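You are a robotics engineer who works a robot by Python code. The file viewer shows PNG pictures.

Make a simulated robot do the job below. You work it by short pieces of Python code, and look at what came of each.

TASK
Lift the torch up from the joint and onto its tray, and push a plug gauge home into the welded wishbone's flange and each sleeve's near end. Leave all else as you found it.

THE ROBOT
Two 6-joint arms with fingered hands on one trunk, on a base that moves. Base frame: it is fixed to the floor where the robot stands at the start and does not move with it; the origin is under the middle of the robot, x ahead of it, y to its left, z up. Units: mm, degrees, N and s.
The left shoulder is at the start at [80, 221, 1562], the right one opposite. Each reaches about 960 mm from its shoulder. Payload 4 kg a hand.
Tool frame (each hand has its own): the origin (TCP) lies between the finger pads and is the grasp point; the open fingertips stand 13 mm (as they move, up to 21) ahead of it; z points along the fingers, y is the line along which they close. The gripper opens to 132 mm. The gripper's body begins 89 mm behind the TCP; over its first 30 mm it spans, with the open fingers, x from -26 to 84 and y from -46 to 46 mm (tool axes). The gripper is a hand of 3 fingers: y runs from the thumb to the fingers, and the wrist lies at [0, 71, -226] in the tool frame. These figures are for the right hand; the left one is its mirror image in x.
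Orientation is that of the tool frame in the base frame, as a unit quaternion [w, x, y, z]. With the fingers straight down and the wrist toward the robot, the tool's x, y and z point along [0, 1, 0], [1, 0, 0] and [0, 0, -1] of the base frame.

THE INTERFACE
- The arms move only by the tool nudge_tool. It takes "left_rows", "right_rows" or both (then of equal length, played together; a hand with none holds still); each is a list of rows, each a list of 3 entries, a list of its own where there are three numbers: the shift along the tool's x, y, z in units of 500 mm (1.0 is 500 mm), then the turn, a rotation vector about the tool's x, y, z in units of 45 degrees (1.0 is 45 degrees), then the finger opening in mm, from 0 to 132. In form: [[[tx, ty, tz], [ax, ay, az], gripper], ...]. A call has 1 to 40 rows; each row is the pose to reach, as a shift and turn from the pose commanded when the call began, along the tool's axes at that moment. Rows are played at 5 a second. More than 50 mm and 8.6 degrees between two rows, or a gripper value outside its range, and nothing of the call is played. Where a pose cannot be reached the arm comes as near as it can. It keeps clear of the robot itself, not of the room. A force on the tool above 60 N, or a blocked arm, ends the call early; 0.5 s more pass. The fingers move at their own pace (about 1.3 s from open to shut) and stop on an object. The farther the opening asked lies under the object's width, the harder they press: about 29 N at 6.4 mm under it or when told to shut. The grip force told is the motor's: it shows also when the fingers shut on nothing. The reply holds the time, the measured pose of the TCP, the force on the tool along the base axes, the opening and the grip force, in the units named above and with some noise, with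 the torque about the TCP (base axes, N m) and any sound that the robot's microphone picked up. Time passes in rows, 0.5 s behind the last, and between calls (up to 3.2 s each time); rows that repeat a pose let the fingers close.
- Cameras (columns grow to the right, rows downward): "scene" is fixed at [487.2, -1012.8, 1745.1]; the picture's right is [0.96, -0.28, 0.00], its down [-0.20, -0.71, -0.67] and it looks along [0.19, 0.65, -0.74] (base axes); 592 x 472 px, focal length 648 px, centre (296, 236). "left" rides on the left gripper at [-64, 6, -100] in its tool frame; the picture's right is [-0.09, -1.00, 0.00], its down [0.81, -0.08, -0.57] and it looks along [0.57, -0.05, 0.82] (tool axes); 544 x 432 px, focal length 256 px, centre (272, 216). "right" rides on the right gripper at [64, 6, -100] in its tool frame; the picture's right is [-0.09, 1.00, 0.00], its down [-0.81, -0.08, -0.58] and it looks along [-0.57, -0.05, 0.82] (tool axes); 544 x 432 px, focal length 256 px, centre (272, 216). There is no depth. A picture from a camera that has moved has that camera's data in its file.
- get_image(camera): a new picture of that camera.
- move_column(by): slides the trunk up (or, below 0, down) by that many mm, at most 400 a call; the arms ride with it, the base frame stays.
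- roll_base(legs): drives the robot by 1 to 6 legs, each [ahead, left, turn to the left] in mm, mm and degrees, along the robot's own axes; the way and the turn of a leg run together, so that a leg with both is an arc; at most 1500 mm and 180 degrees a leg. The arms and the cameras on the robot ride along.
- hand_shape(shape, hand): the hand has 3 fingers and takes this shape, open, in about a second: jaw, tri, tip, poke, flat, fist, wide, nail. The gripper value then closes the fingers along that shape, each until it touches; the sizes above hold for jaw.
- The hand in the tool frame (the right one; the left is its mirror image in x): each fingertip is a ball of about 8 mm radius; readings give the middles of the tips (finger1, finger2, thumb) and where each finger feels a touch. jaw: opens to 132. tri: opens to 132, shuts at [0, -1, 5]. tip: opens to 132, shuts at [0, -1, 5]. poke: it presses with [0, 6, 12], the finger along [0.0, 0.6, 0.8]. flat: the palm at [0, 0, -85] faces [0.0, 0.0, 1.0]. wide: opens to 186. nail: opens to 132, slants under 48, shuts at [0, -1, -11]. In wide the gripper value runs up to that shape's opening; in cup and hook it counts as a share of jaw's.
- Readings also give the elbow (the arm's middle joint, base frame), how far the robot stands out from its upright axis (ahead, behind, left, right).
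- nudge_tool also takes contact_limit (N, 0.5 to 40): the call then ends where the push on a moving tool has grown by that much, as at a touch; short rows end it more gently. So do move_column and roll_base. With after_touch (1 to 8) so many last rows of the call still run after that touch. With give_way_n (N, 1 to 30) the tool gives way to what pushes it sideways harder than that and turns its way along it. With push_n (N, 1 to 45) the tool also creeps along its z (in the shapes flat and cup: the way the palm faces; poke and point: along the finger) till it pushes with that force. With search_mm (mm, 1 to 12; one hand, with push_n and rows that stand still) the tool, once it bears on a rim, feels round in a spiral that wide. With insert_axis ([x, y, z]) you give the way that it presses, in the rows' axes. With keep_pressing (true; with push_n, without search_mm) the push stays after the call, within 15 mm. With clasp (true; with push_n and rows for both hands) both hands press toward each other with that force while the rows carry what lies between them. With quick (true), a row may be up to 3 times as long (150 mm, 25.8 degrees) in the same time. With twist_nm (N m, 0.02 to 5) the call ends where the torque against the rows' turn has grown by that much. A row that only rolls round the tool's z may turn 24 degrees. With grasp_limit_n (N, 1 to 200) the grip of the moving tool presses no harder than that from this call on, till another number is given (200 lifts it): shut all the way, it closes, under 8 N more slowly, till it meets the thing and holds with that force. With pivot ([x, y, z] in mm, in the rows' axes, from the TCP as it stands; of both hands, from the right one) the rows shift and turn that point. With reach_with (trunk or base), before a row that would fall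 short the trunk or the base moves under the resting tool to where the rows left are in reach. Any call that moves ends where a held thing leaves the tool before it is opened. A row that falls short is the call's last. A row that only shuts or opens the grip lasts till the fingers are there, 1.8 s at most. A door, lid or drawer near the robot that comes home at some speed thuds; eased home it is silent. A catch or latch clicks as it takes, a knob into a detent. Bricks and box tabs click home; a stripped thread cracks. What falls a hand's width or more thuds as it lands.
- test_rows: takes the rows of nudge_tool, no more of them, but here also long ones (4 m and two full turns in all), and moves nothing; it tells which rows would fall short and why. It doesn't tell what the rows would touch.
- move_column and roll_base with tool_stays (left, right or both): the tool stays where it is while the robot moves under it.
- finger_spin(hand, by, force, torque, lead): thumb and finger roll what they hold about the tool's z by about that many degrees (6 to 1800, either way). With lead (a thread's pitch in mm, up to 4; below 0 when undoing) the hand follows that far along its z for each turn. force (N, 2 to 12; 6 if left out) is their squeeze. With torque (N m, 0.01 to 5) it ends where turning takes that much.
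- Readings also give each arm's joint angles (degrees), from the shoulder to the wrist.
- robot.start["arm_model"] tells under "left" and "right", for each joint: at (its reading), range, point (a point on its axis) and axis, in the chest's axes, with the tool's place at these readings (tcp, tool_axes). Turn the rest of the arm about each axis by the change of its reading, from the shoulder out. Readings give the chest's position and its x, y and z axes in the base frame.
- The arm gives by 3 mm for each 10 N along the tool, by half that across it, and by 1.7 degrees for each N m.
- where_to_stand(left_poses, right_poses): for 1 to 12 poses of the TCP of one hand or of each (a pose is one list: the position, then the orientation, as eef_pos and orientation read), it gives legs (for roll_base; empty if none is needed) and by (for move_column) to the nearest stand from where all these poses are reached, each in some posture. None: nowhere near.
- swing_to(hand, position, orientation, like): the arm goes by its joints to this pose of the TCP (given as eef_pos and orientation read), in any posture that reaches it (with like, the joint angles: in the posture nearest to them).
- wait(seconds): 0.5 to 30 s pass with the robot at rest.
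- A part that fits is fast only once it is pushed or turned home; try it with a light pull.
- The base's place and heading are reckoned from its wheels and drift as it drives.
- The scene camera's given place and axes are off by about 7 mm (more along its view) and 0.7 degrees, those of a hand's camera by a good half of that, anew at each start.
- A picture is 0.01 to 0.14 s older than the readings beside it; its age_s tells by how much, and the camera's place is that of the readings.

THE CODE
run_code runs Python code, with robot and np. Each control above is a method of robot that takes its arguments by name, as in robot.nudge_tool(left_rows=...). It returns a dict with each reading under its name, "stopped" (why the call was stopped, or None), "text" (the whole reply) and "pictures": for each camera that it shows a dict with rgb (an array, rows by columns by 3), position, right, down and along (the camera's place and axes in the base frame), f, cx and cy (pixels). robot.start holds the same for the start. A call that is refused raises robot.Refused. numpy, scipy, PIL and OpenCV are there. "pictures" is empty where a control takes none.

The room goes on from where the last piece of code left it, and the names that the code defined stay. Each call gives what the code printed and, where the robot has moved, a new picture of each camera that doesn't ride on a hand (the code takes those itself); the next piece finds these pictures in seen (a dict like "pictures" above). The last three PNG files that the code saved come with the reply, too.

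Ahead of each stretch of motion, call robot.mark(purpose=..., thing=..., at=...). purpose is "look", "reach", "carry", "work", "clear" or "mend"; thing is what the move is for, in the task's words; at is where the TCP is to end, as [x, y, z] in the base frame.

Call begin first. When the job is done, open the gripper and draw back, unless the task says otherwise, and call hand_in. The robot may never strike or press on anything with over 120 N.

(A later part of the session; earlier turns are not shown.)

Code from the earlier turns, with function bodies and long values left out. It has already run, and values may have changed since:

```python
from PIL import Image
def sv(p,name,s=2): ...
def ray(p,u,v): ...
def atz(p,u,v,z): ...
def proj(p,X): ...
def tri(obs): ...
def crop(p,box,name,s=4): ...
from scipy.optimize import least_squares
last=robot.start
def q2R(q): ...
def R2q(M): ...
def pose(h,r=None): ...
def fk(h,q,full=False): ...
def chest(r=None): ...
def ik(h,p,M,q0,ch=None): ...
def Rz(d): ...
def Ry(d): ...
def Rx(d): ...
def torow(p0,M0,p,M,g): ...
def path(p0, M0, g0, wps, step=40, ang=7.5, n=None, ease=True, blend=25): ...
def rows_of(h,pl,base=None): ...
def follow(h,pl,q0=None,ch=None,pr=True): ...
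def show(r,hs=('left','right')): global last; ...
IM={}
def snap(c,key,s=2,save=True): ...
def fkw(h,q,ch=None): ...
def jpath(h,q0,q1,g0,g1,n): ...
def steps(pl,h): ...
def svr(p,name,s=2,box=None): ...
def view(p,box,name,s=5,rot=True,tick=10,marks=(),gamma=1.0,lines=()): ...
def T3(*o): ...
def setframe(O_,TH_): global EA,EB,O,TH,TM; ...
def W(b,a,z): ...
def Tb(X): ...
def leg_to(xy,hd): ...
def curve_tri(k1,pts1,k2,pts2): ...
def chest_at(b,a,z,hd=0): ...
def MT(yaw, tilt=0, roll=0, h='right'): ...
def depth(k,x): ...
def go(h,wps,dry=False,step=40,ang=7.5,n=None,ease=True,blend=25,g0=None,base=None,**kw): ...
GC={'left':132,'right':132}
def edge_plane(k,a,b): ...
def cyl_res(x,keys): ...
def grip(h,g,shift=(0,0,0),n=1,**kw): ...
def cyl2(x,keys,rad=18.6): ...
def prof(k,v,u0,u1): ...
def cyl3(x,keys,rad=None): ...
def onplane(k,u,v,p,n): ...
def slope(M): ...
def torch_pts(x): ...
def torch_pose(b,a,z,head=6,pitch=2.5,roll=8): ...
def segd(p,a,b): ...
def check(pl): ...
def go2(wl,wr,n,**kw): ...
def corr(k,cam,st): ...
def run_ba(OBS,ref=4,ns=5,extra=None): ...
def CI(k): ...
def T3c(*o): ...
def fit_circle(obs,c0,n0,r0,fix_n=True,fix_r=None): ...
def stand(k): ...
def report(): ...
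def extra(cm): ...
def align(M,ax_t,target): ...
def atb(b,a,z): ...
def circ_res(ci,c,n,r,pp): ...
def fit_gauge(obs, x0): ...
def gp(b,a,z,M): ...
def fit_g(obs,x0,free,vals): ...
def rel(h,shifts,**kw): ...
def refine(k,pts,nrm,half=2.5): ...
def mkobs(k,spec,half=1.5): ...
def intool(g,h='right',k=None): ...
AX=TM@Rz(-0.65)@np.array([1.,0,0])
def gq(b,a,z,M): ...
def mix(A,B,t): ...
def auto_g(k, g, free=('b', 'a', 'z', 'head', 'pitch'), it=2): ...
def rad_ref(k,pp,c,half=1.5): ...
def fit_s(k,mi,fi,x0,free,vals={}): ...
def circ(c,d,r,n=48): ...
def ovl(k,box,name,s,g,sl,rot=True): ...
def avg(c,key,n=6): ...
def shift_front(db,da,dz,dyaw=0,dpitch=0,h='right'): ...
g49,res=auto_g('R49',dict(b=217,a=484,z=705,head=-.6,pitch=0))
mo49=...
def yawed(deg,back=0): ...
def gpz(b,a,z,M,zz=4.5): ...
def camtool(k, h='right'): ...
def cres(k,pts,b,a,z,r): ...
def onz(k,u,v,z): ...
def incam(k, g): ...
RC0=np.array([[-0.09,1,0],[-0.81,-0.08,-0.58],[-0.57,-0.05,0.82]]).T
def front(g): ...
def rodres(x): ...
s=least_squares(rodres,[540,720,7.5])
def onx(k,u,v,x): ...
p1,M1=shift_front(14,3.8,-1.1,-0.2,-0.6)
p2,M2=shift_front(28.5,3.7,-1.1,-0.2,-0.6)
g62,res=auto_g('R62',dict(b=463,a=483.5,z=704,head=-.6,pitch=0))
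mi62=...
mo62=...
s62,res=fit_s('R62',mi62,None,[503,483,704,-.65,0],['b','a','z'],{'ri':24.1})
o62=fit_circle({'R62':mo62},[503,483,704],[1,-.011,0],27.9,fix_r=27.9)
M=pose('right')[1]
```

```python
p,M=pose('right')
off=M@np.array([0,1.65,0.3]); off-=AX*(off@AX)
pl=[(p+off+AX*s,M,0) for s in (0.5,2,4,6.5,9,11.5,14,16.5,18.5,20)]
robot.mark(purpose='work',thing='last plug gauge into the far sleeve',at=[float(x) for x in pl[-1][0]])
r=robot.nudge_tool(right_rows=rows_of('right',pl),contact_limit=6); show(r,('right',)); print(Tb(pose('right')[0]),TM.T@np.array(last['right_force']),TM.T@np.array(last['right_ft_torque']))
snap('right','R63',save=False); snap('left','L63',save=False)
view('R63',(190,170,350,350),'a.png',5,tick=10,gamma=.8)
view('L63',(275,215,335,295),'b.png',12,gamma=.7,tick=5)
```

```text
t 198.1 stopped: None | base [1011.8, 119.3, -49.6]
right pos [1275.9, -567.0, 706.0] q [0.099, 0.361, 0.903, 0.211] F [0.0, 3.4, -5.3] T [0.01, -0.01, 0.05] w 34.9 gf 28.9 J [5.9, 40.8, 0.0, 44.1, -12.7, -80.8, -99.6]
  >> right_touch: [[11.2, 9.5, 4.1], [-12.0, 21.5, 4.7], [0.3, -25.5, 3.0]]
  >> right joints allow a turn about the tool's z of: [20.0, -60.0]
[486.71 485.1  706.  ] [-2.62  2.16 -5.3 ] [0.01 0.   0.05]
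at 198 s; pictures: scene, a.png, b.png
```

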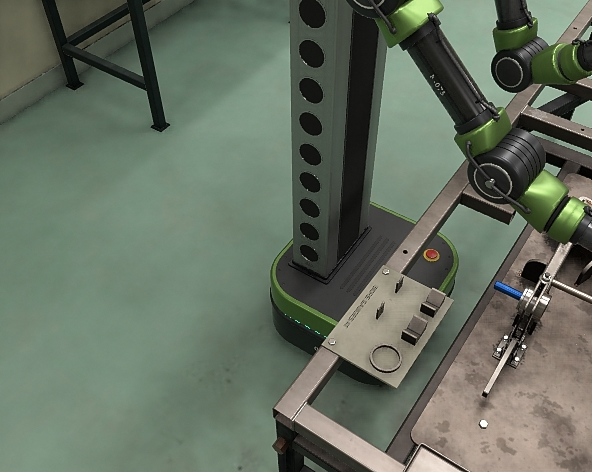

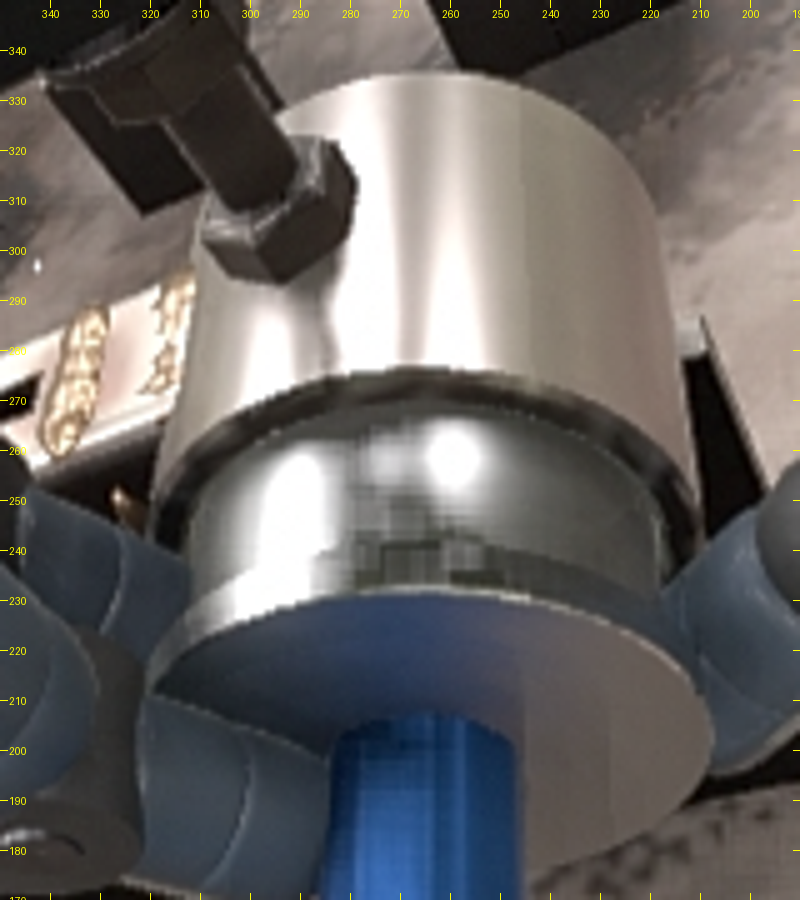

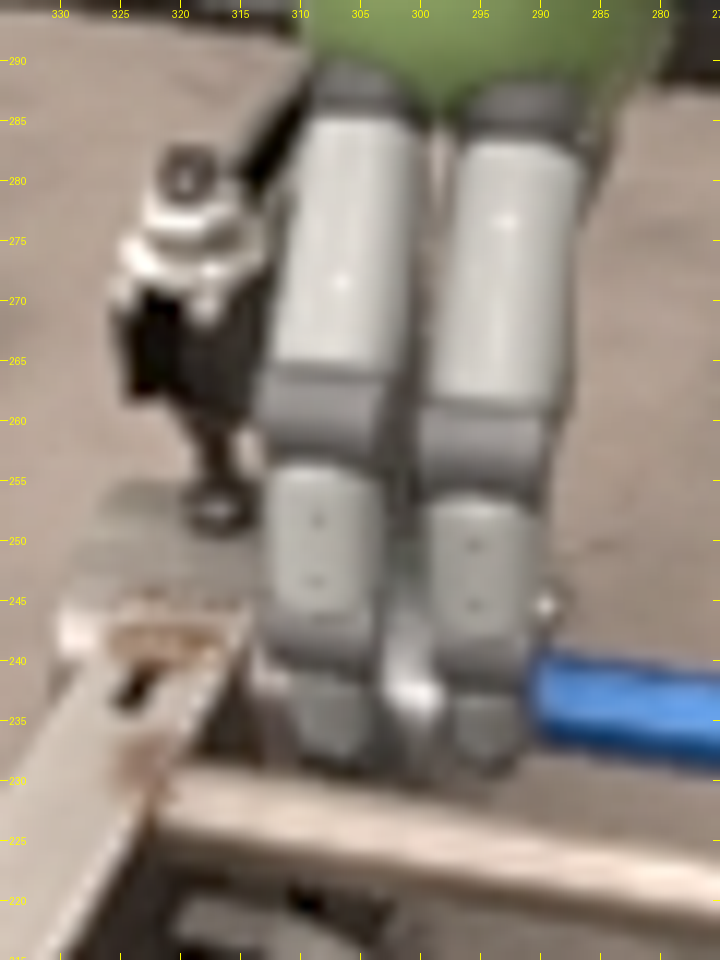

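```python
p,M=pose('right')
Mq=MT(89.35,0)@Rx(-27)
pq=gpz(460,485.0,700.0,Mq,zz=4.0); print(Tb(pq))
pb=p+1.2*AX
pl=[(pb,M,0),(pb,M,58),(pb,M,58)]+path(pb,M,58,[(pb-14*AX,mix(M,Mq,.5),58),(pq,Mq,54)],n=4,blend=3)
robot.mark(purpose='reach',thing='last plug gauge handle',at=[float(x) for x in pq])
r=robot.nudge_tool(right_rows=rows_of('right',pl)); GC['right']=54; show(r,('right',)); print(Tb(pose('right')[0]),last['right_fingertips'])
snap('right','R64',save=False); snap('left','L64',save=False)
view('R64',(170,90,400,360),'a.png',4,tick=10,gamma=.8)
view('L64',(255,215,335,275),'b.png',12,gamma=.7,tick=5)
```

```text
[459.99 483.81 703.88]
t 200.9 stopped: None | base [1011.8, 119.3, -49.6]
right pos [1258.4, -548.1, 704.2] q [0.104, 0.422, 0.876, 0.21] F [0.0, -0.6, 0.0] T [0.01, 0.0, 0.0] w 53.5 gf 0.0 J [6.4, 34.7, 0.0, 54.6, -12.8, -87.8, -94.0]
  >> right joints allow a turn about the tool's z of: [40.0, -70.0]
[461.   483.62 704.2 ] [[11.8, 34.7, 5.1], [-12.0, 34.4, 4.9], [-0.5, -36.1, 4.3]]
at 201 s; pictures: scene, a.png, b.png
```

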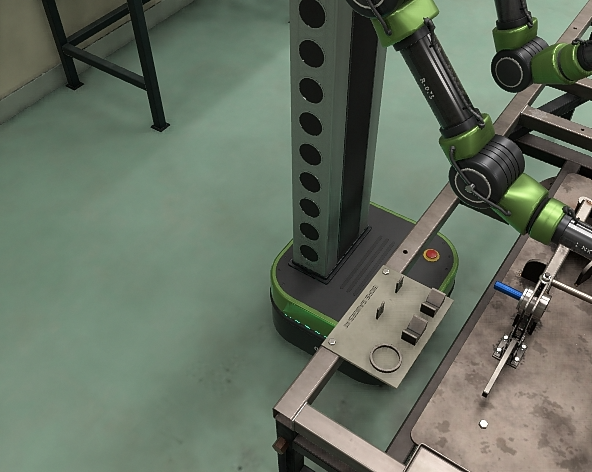

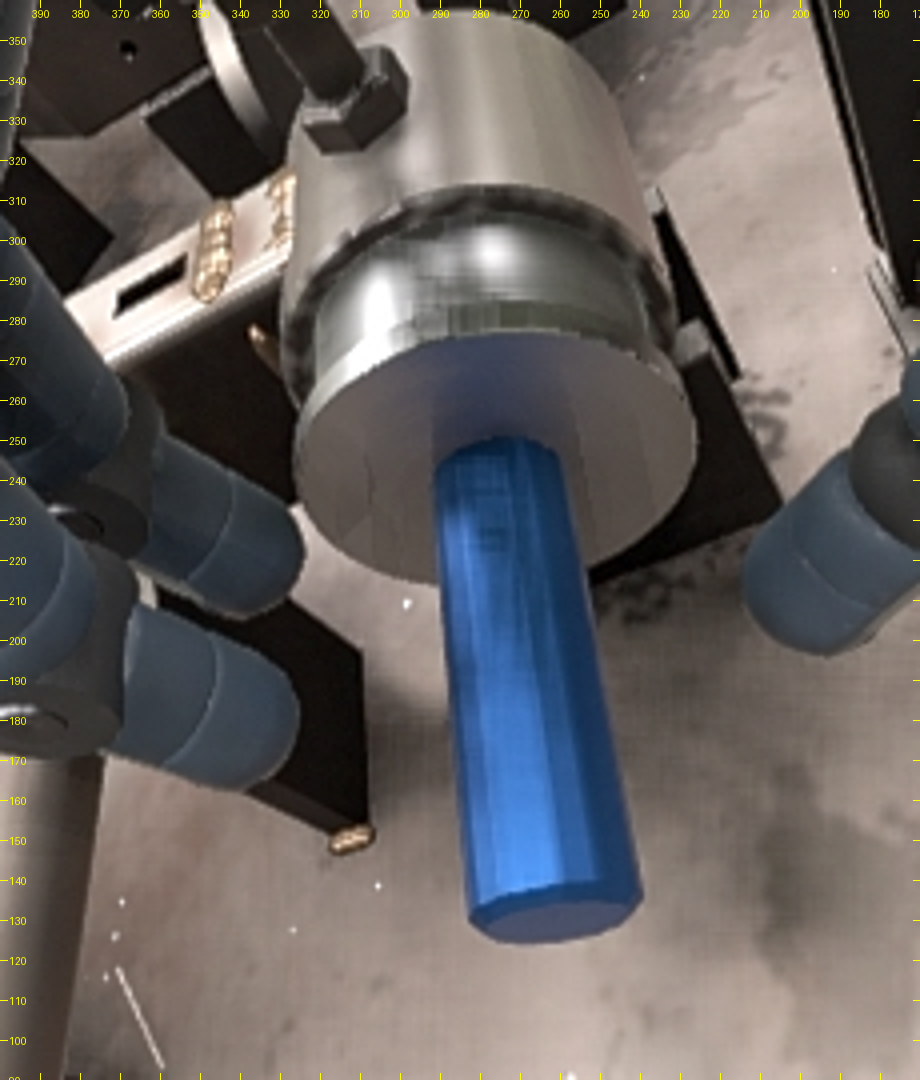

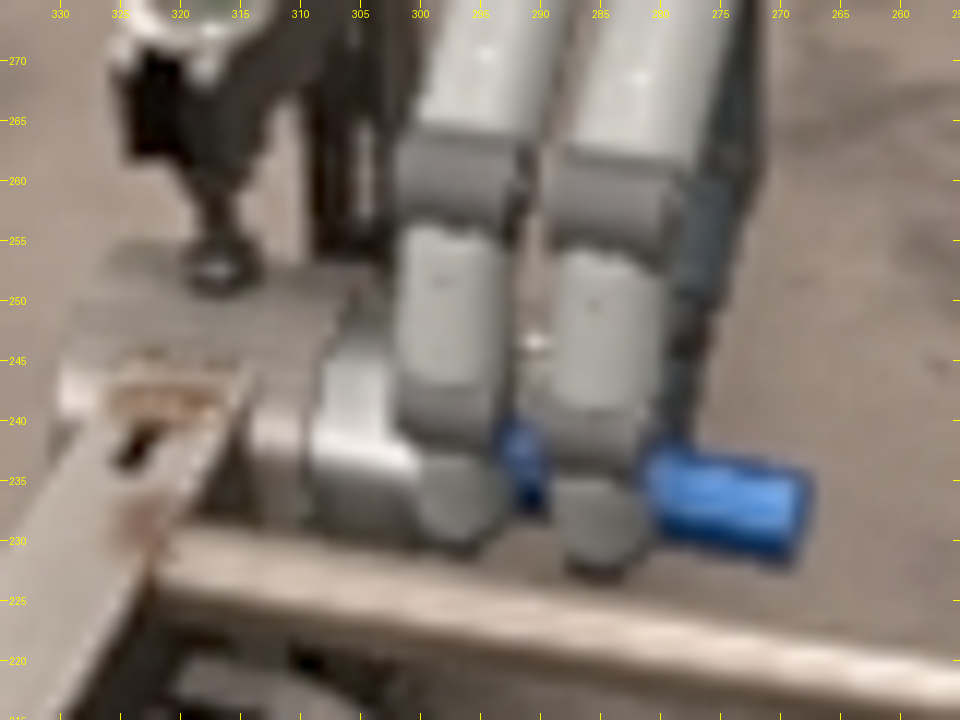

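```python
r=rel('right',[((0,0.6,1.2),34),((0,0.6,1.5),20),((0,0.6,1.5),0),((0,0.6,1.5),0)],grasp_limit_n=10)
tips=np.array(last['right_fingertips']); print(last['right_touch'])
p,M=pose('right')
off=TM@np.array([0,0,3.8])
pl=[(p+off*min(1,(i+1)/2)+AX*s,M,0) for i,s in enumerate([1,3.5,7,10.5,13.5,16,18,20,21.5,23,24.5,26])]
if 12<last['right_width']<22:
    robot.mark(purpose='work',thing='last plug gauge into the far sleeve',at=[float(x) for x in p+off+18*AX])
    r=robot.nudge_tool(right_rows=rows_of('right',pl),contact_limit=14); show(r,('right',)); print(Tb(pose('right')[0]),TM.T@np.array(last['right_force']),TM.T@np.array(last['right_ft_torque']),last['right_fingertips'])
snap('right','R65',save=False); snap('left','L65',save=False)
view('R65',(195,150,345,330),'a.png',6,tick=10,gamma=.8)
view('L65',(265,215,335,295),'b.png',12,gamma=.7,tick=5)
```

```text
t 203.0 stopped: None | base [1011.8, 119.3, -49.6]
right pos [1258.1, -548.0, 703.7] q [0.104, 0.422, 0.876, 0.21] F [-0.9, -0.1, -0.4] T [0.02, -0.01, 0.0] w 19.9 gf 9.0 J [6.3, 34.7, 0.0, 54.3, -12.8, -87.6, -93.8]
  >> right_touch: [[11.7, 8.3, 3.8], [-12.8, 10.4, 3.0], [0.7, -8.7, 1.4]]
  >> right joints allow a turn about the tool's z of: [40.0, -70.0]
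[460.73 483.45 703.7 ] [[12.1, 15.9, 3.1], [-11.9, 15.7, 3.9], [-0.4, -14.7, 1.9]]
[[11.7, 8.3, 3.8], [-12.8, 10.4, 3.0], [0.7, -8.7, 1.4]]
t 206.0 stopped: stopped in row 12 (right hand): the force on the tool changed by as much as was asked; the commanded pose now lies on the row's line, as far along as the tool got | base [1011.9, 119.2, -49.6]
right pos [1269.3, -562.0, 705.6] q [0.099, 0.419, 0.877, 0.212] F [-5.1, 3.3, -1.9] T [-0.02, -0.04, 0.09] w 18.9 gf 9.7 J [6.1, 39.5, 0.0, 46.4, -12.9, -85.1, -93.7]
  >> right_touch: [[10.7, 9.4, 3.8], [-15.8, 16.4, 1.9], [0.0, -9.1, 2.6]]
  >> right joints allow a turn about the tool's z of: [20.0, -70.0]
  >> stopped in row 12 (right hand): the force on the tool changed by as much as was asked; the commanded pose now lies on the row's line, as far along as the tool got
[478.66 483.18 705.6 ] [-5.79 -1.84 -1.9 ] [ 0.02 -0.04  0.09] [[11.6, 14.6, 3.4], [-11.8, 15.4, 3.4], [0.2, -14.6, 3.5]]
at 206 s; pictures: scene, a.png, b.png
```

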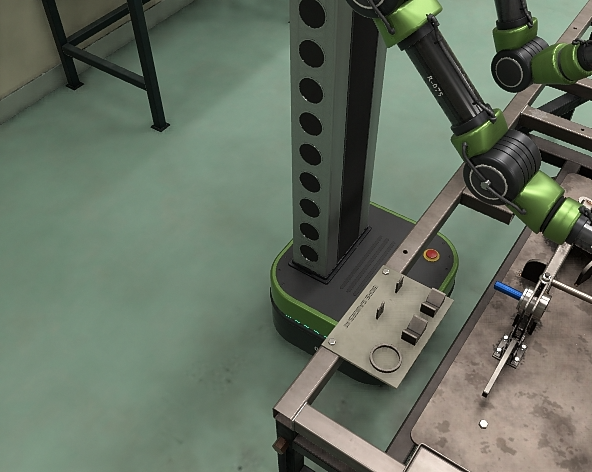

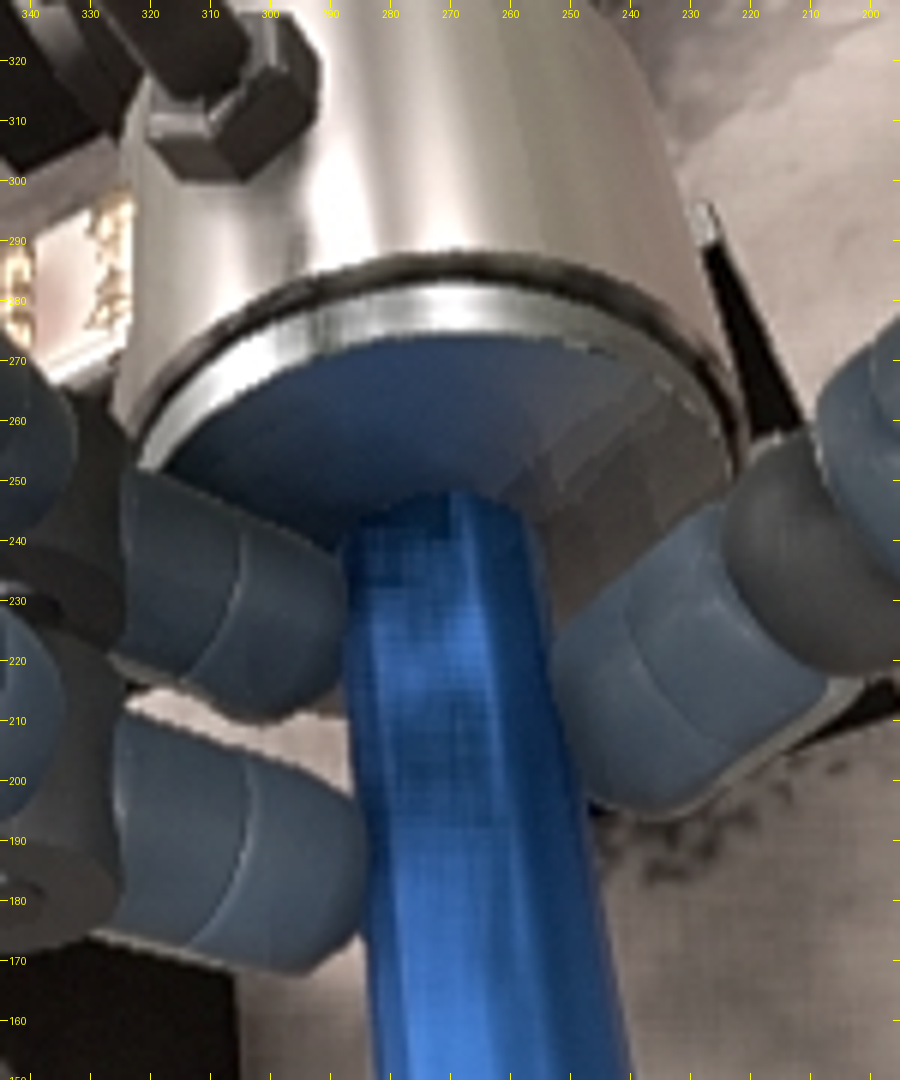

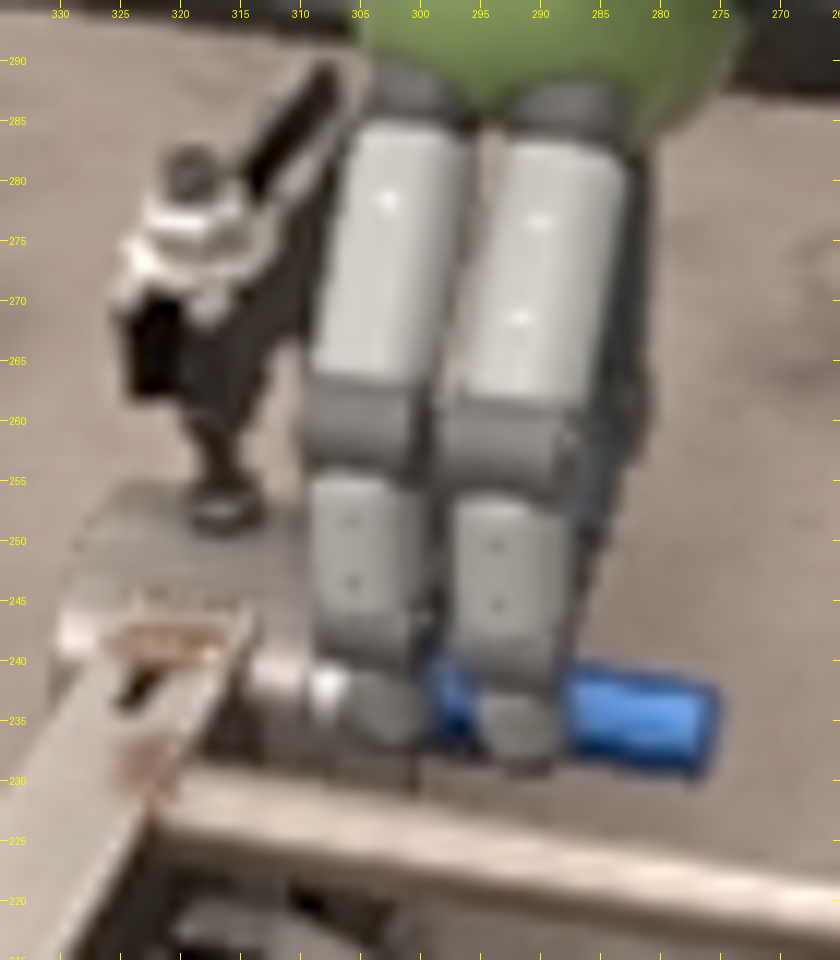

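```python
p,M=pose('right')
Me=MT(89.35,0)@Rx(-22); pe=W(395,400,905)
wps=[(p-9*AX,M,50),(p-13*AX-45*M[:,2],M,60),(W(435,435,820),mix(M,Me,.5),80),(pe,Me,90)]
pl=[(p,M,44)]+path(p,M,44,wps,step=34,blend=8)
for x in pl: print(Tb(x[0]),round(x[2]))
t=robot.test_rows(right_rows=rows_of('right',pl))['text']; print(t)
if t.startswith('every row'):
    robot.mark(purpose='clear',thing='last plug gauge',at=[float(x) for x in pe])
    r=robot.nudge_tool(right_rows=rows_of('right',pl),grasp_limit_n=200); GC['right']=90; show(r)
    snap('right','R66',save=False); snap('left','L66',save=False); snap('scene','S66',save=False)
    view('R66',(0,0,544,432),'a.png',2,tick=40,gamma=.8)
    view('L66',(0,0,544,432),'b.png',2,tick=40,gamma=.8)
    view('L66',(135,195,340,275),'c.png',6,gamma=.8)
```

```text
[478.66 483.18 705.6 ] 44
[469.18 480.17 711.72] 51
[466.21 465.99 739.55] 58
[456.77 454.79 767.18] 66
[445.42 444.48 794.71] 73
[433.93 434.08 822.14] 80
[421.4  423.1  848.89] 83
[408.83 412.1  875.61] 87
[399.4  403.85 895.65] 89
[395. 400. 905.] 90
right hand would fall short: row 8, 9, 10 (row 8: joint 5 at its end (1 is at the shoulder); short by 7.0 mm and 0.0 degrees; the last pose is in reach with the trunk moved by 50.0 mm; with reach_with the robot looks for a place from which the rows are in reach)
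right fingertips at the last pose, as now bent (base frame): [[1157.0, -529.0, 907.0], [1172.0, -548.0, 907.0], [1142.0, -556.0, 897.0]]
at 206 s; pictures: scene
```

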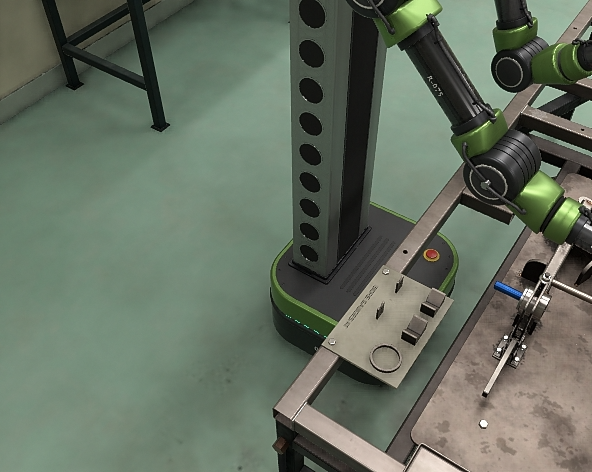

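```python
Me=MT(89.35,16)@Rx(-22); pe=W(395,410,900)
wps=[(p-9*AX,M,50),(p-13*AX-45*M[:,2],M,60),(W(435,437,820),mix(M,Me,.5),80),(pe,Me,90)]
pl=[(p,M,44)]+path(p,M,44,wps,step=34,blend=8)
t=robot.test_rows(right_rows=rows_of('right',pl))['text']; print(t)
if t.startswith('every row'):
    robot.mark(purpose='clear',thing='last plug gauge',at=[float(x) for x in pe])
    r=robot.nudge_tool(right_rows=rows_of('right',pl),grasp_limit_n=200); GC['right']=90; show(r)
    snap('right','R66',save=False); snap('left','L66',save=False); snap('scene','S66',save=False)
    view('R66',(0,0,544,432),'a.png',2,tick=40,gamma=.8)
    view('L66',(0,0,544,432),'b.png',2,tick=40,gamma=.8)
    view('L66',(135,195,340,275),'c.png',6,gamma=.8)
```

```text
every row is in reach
right fingertips at the last pose, as now bent (base frame): [[1164.0, -523.0, 899.0], [1179.0, -541.0, 906.0], [1151.0, -552.0, 892.0]]
t 210.2 stopped: None | base [1011.8, 119.3, -49.6]
left pos [1440.2, -274.3, 925.4] q [-0.111, -0.399, 0.909, -0.048] F [0.3, -0.2, 1.1] T [-0.03, 0.0, 0.02] w 131.7 gf 0.1 J [-14.0, 19.8, 0.0, 115.5, -3.2, -93.4, -155.6]
right pos [1160.0, -541.4, 900.6] q [0.209, 0.398, 0.887, 0.109] F [0.2, -0.3, 0.9] T [0.01, 0.02, -0.01] w 89.8 gf 0.1 J [14.0, 22.2, 0.0, 108.2, -15.1, -109.8, -107.0]
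  >> right joints allow a turn about the tool's z of: [10.0, -70.0]
at 210 s; pictures: scene, a.png, b.png, c.png
```

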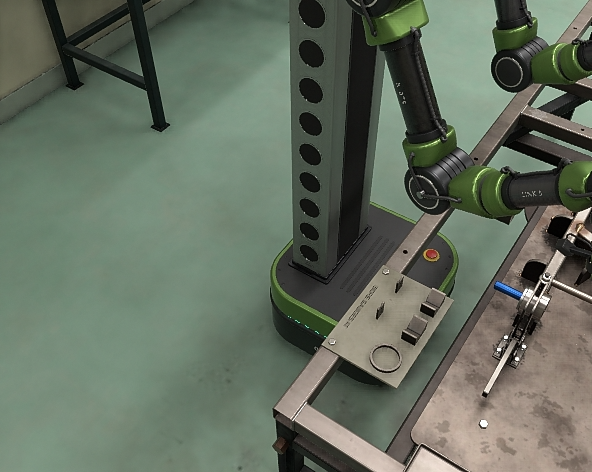

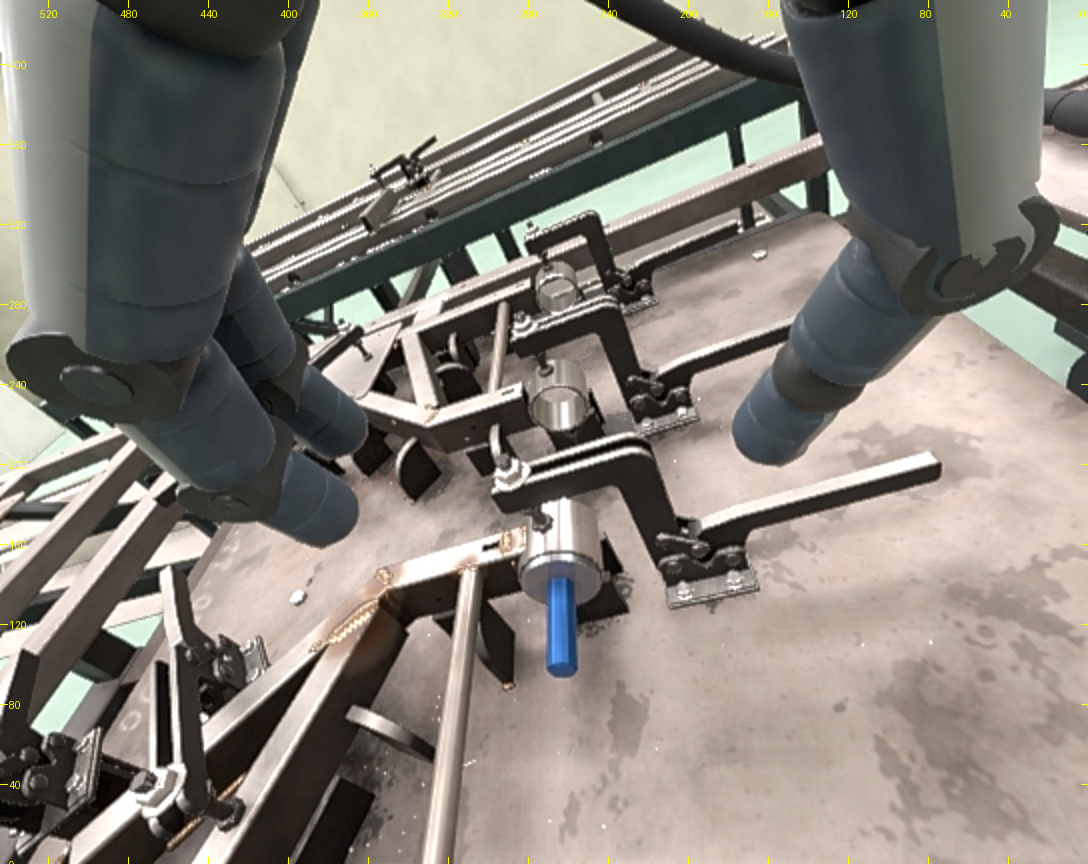

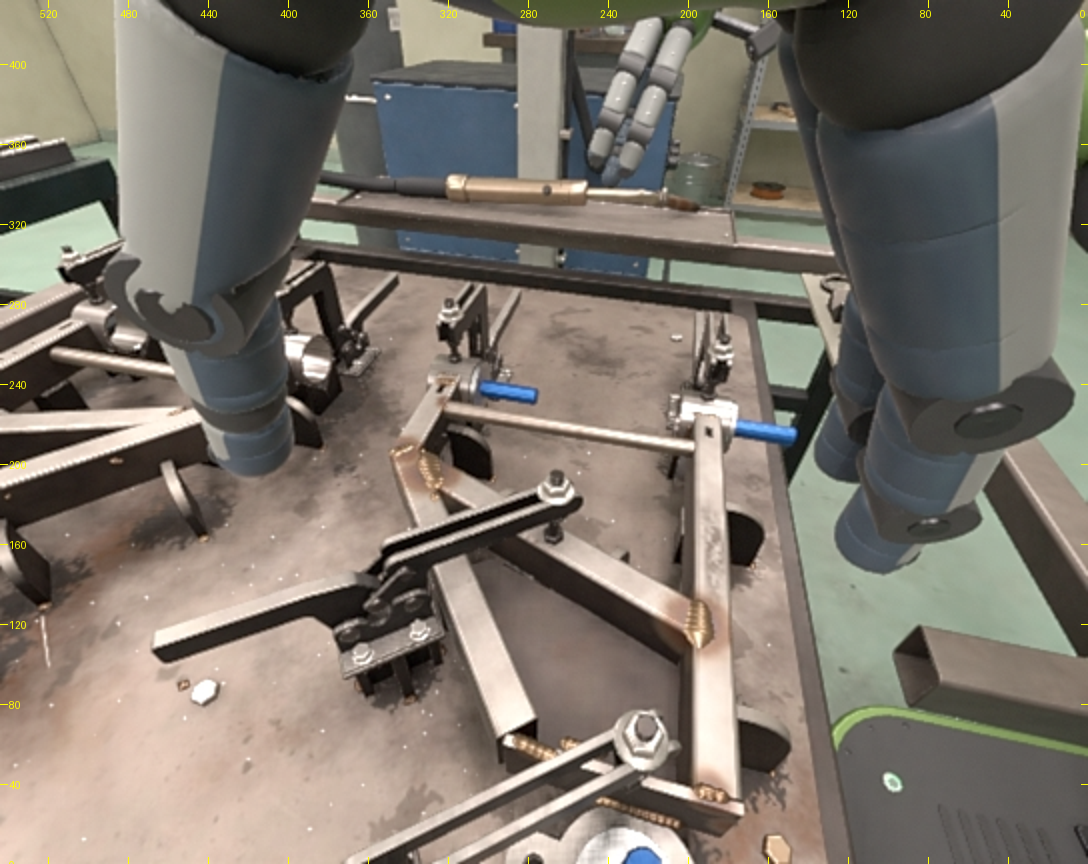

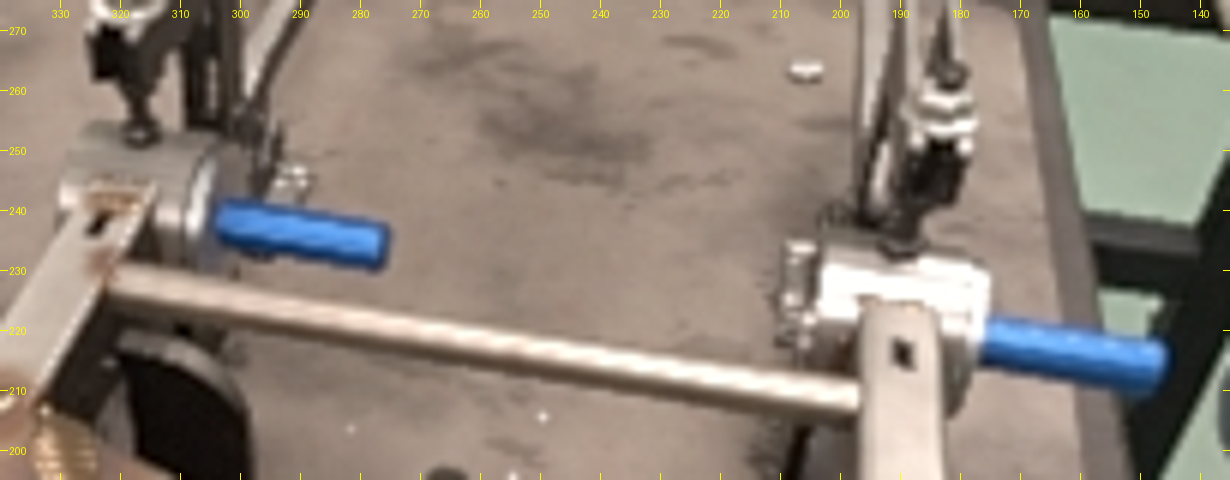

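```python
def blue_end(k,box,side):
    a=IM[k]['rgb'][box[1]:box[3],box[0]:box[2]].astype(float); m=np.clip((a[...,2]-a[...,0]-10)/60,0,1)
    prof=m.sum(0); full=np.median(prof[-6:]); return box[2]-(np.clip(prof/full,0,1)).sum()
print('far end px, pressed / now',blue_end('L65',(268,225,285,245),0),blue_end('L66',(268,225,285,245),0))
print('near end px, after release / now',blue_end('L57',(140,205,157,225),0),blue_end('L66',(140,205,157,225),0))
ims=[]
for k in ('L33','L66'):
    view(k,(180,0,280,70),'t.png',5,gamma=.8); A=Image.open('t.png').copy()
    view(k,(165,300,390,360),'t.png',4,gamma=.8); B=Image.open('t.png').copy()
    im=Image.new('RGB',(1400,350)); im.paste(A,(0,0)); im.paste(B,(500,50)); ims.append(im)
o=Image.new('RGB',(1400,700)); o.paste(ims[0],(0,0)); o.paste(ims[1],(0,350)); o.save('a.png')
view('R66',(220,80,310,200),'b.png',8,gamma=.8)
view('S66',(480,255,560,340),'c.png',10,rot=False,gamma=.8)
import os; os.remove('t.png')
```

```text
far end px, pressed / now 276.09123649459787 276.07158836689035
near end px, after release / now 145.97970479704796 145.73888888888888
at 210 s; pictures: a.png, b.png, c.png
```

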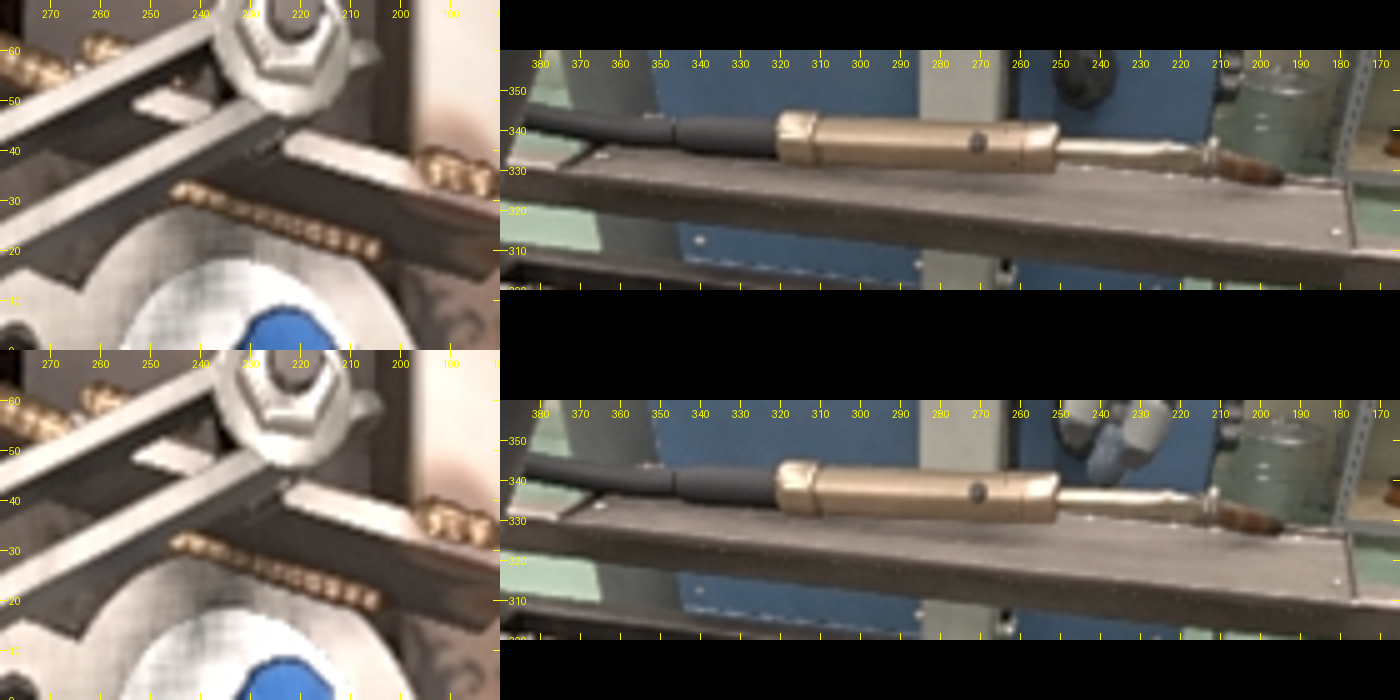

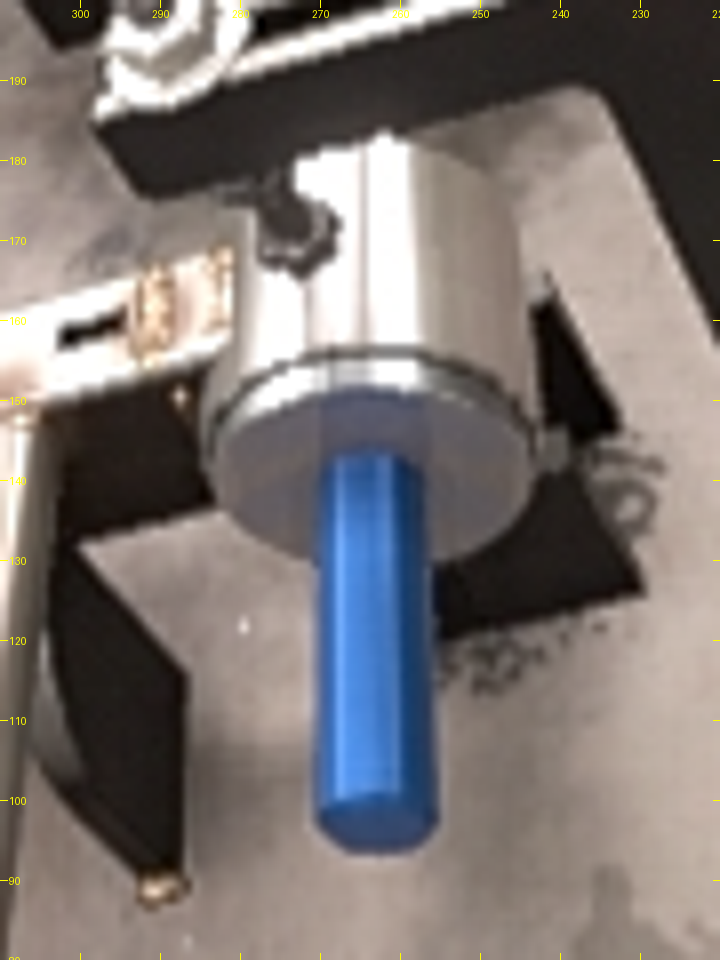

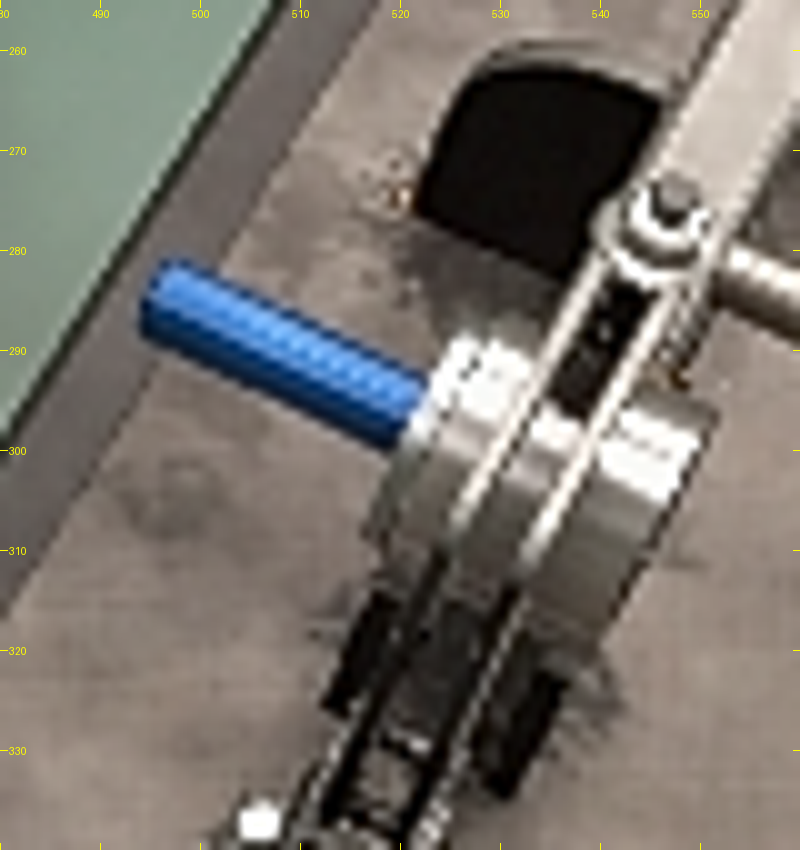

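```python
def cen(k,box):
    a=IM[k]['rgb'][box[1]:box[3],box[0]:box[2]].astype(float); m=np.clip((a[...,2]-a[...,0]-15)/70,0,1)
    v,u=np.mgrid[box[1]:box[3],box[0]:box[2]]; return np.round([(m*u).sum()/m.sum(),(m*v).sum()/m.sum(),m.sum()],2)
for k in ('L57','L61','L62','L63','L64','L65','L66'): print(k,cen(k,(142,205,180,226)),round(blue_end(k,(140,205,157,225),0),2))
for k in ('S57','S61','S66'): print(k,cen(k,(490,277,526,303)))
```

```text
L57 [159.93 215.67 231.74] 145.98
L61 [159.8  215.98 226.69] 145.7
L62 [159.75 215.93 235.04] 145.65
L63 [159.92 215.93 233.11] 145.85
L64 [159.95 215.91 220.37] 145.98
L65 [159.74 215.92 226.39] 145.57
L66 [159.88 215.89 237.97] 145.74
S57 [508.   289.17 183.76]
S61 [507.83 289.18 182.67]
S66 [507.88 289.22 189.19]
at 210 s; pictures: none, as the robot has not moved
```

Request:
hand_in()

```text
Handed in.
```

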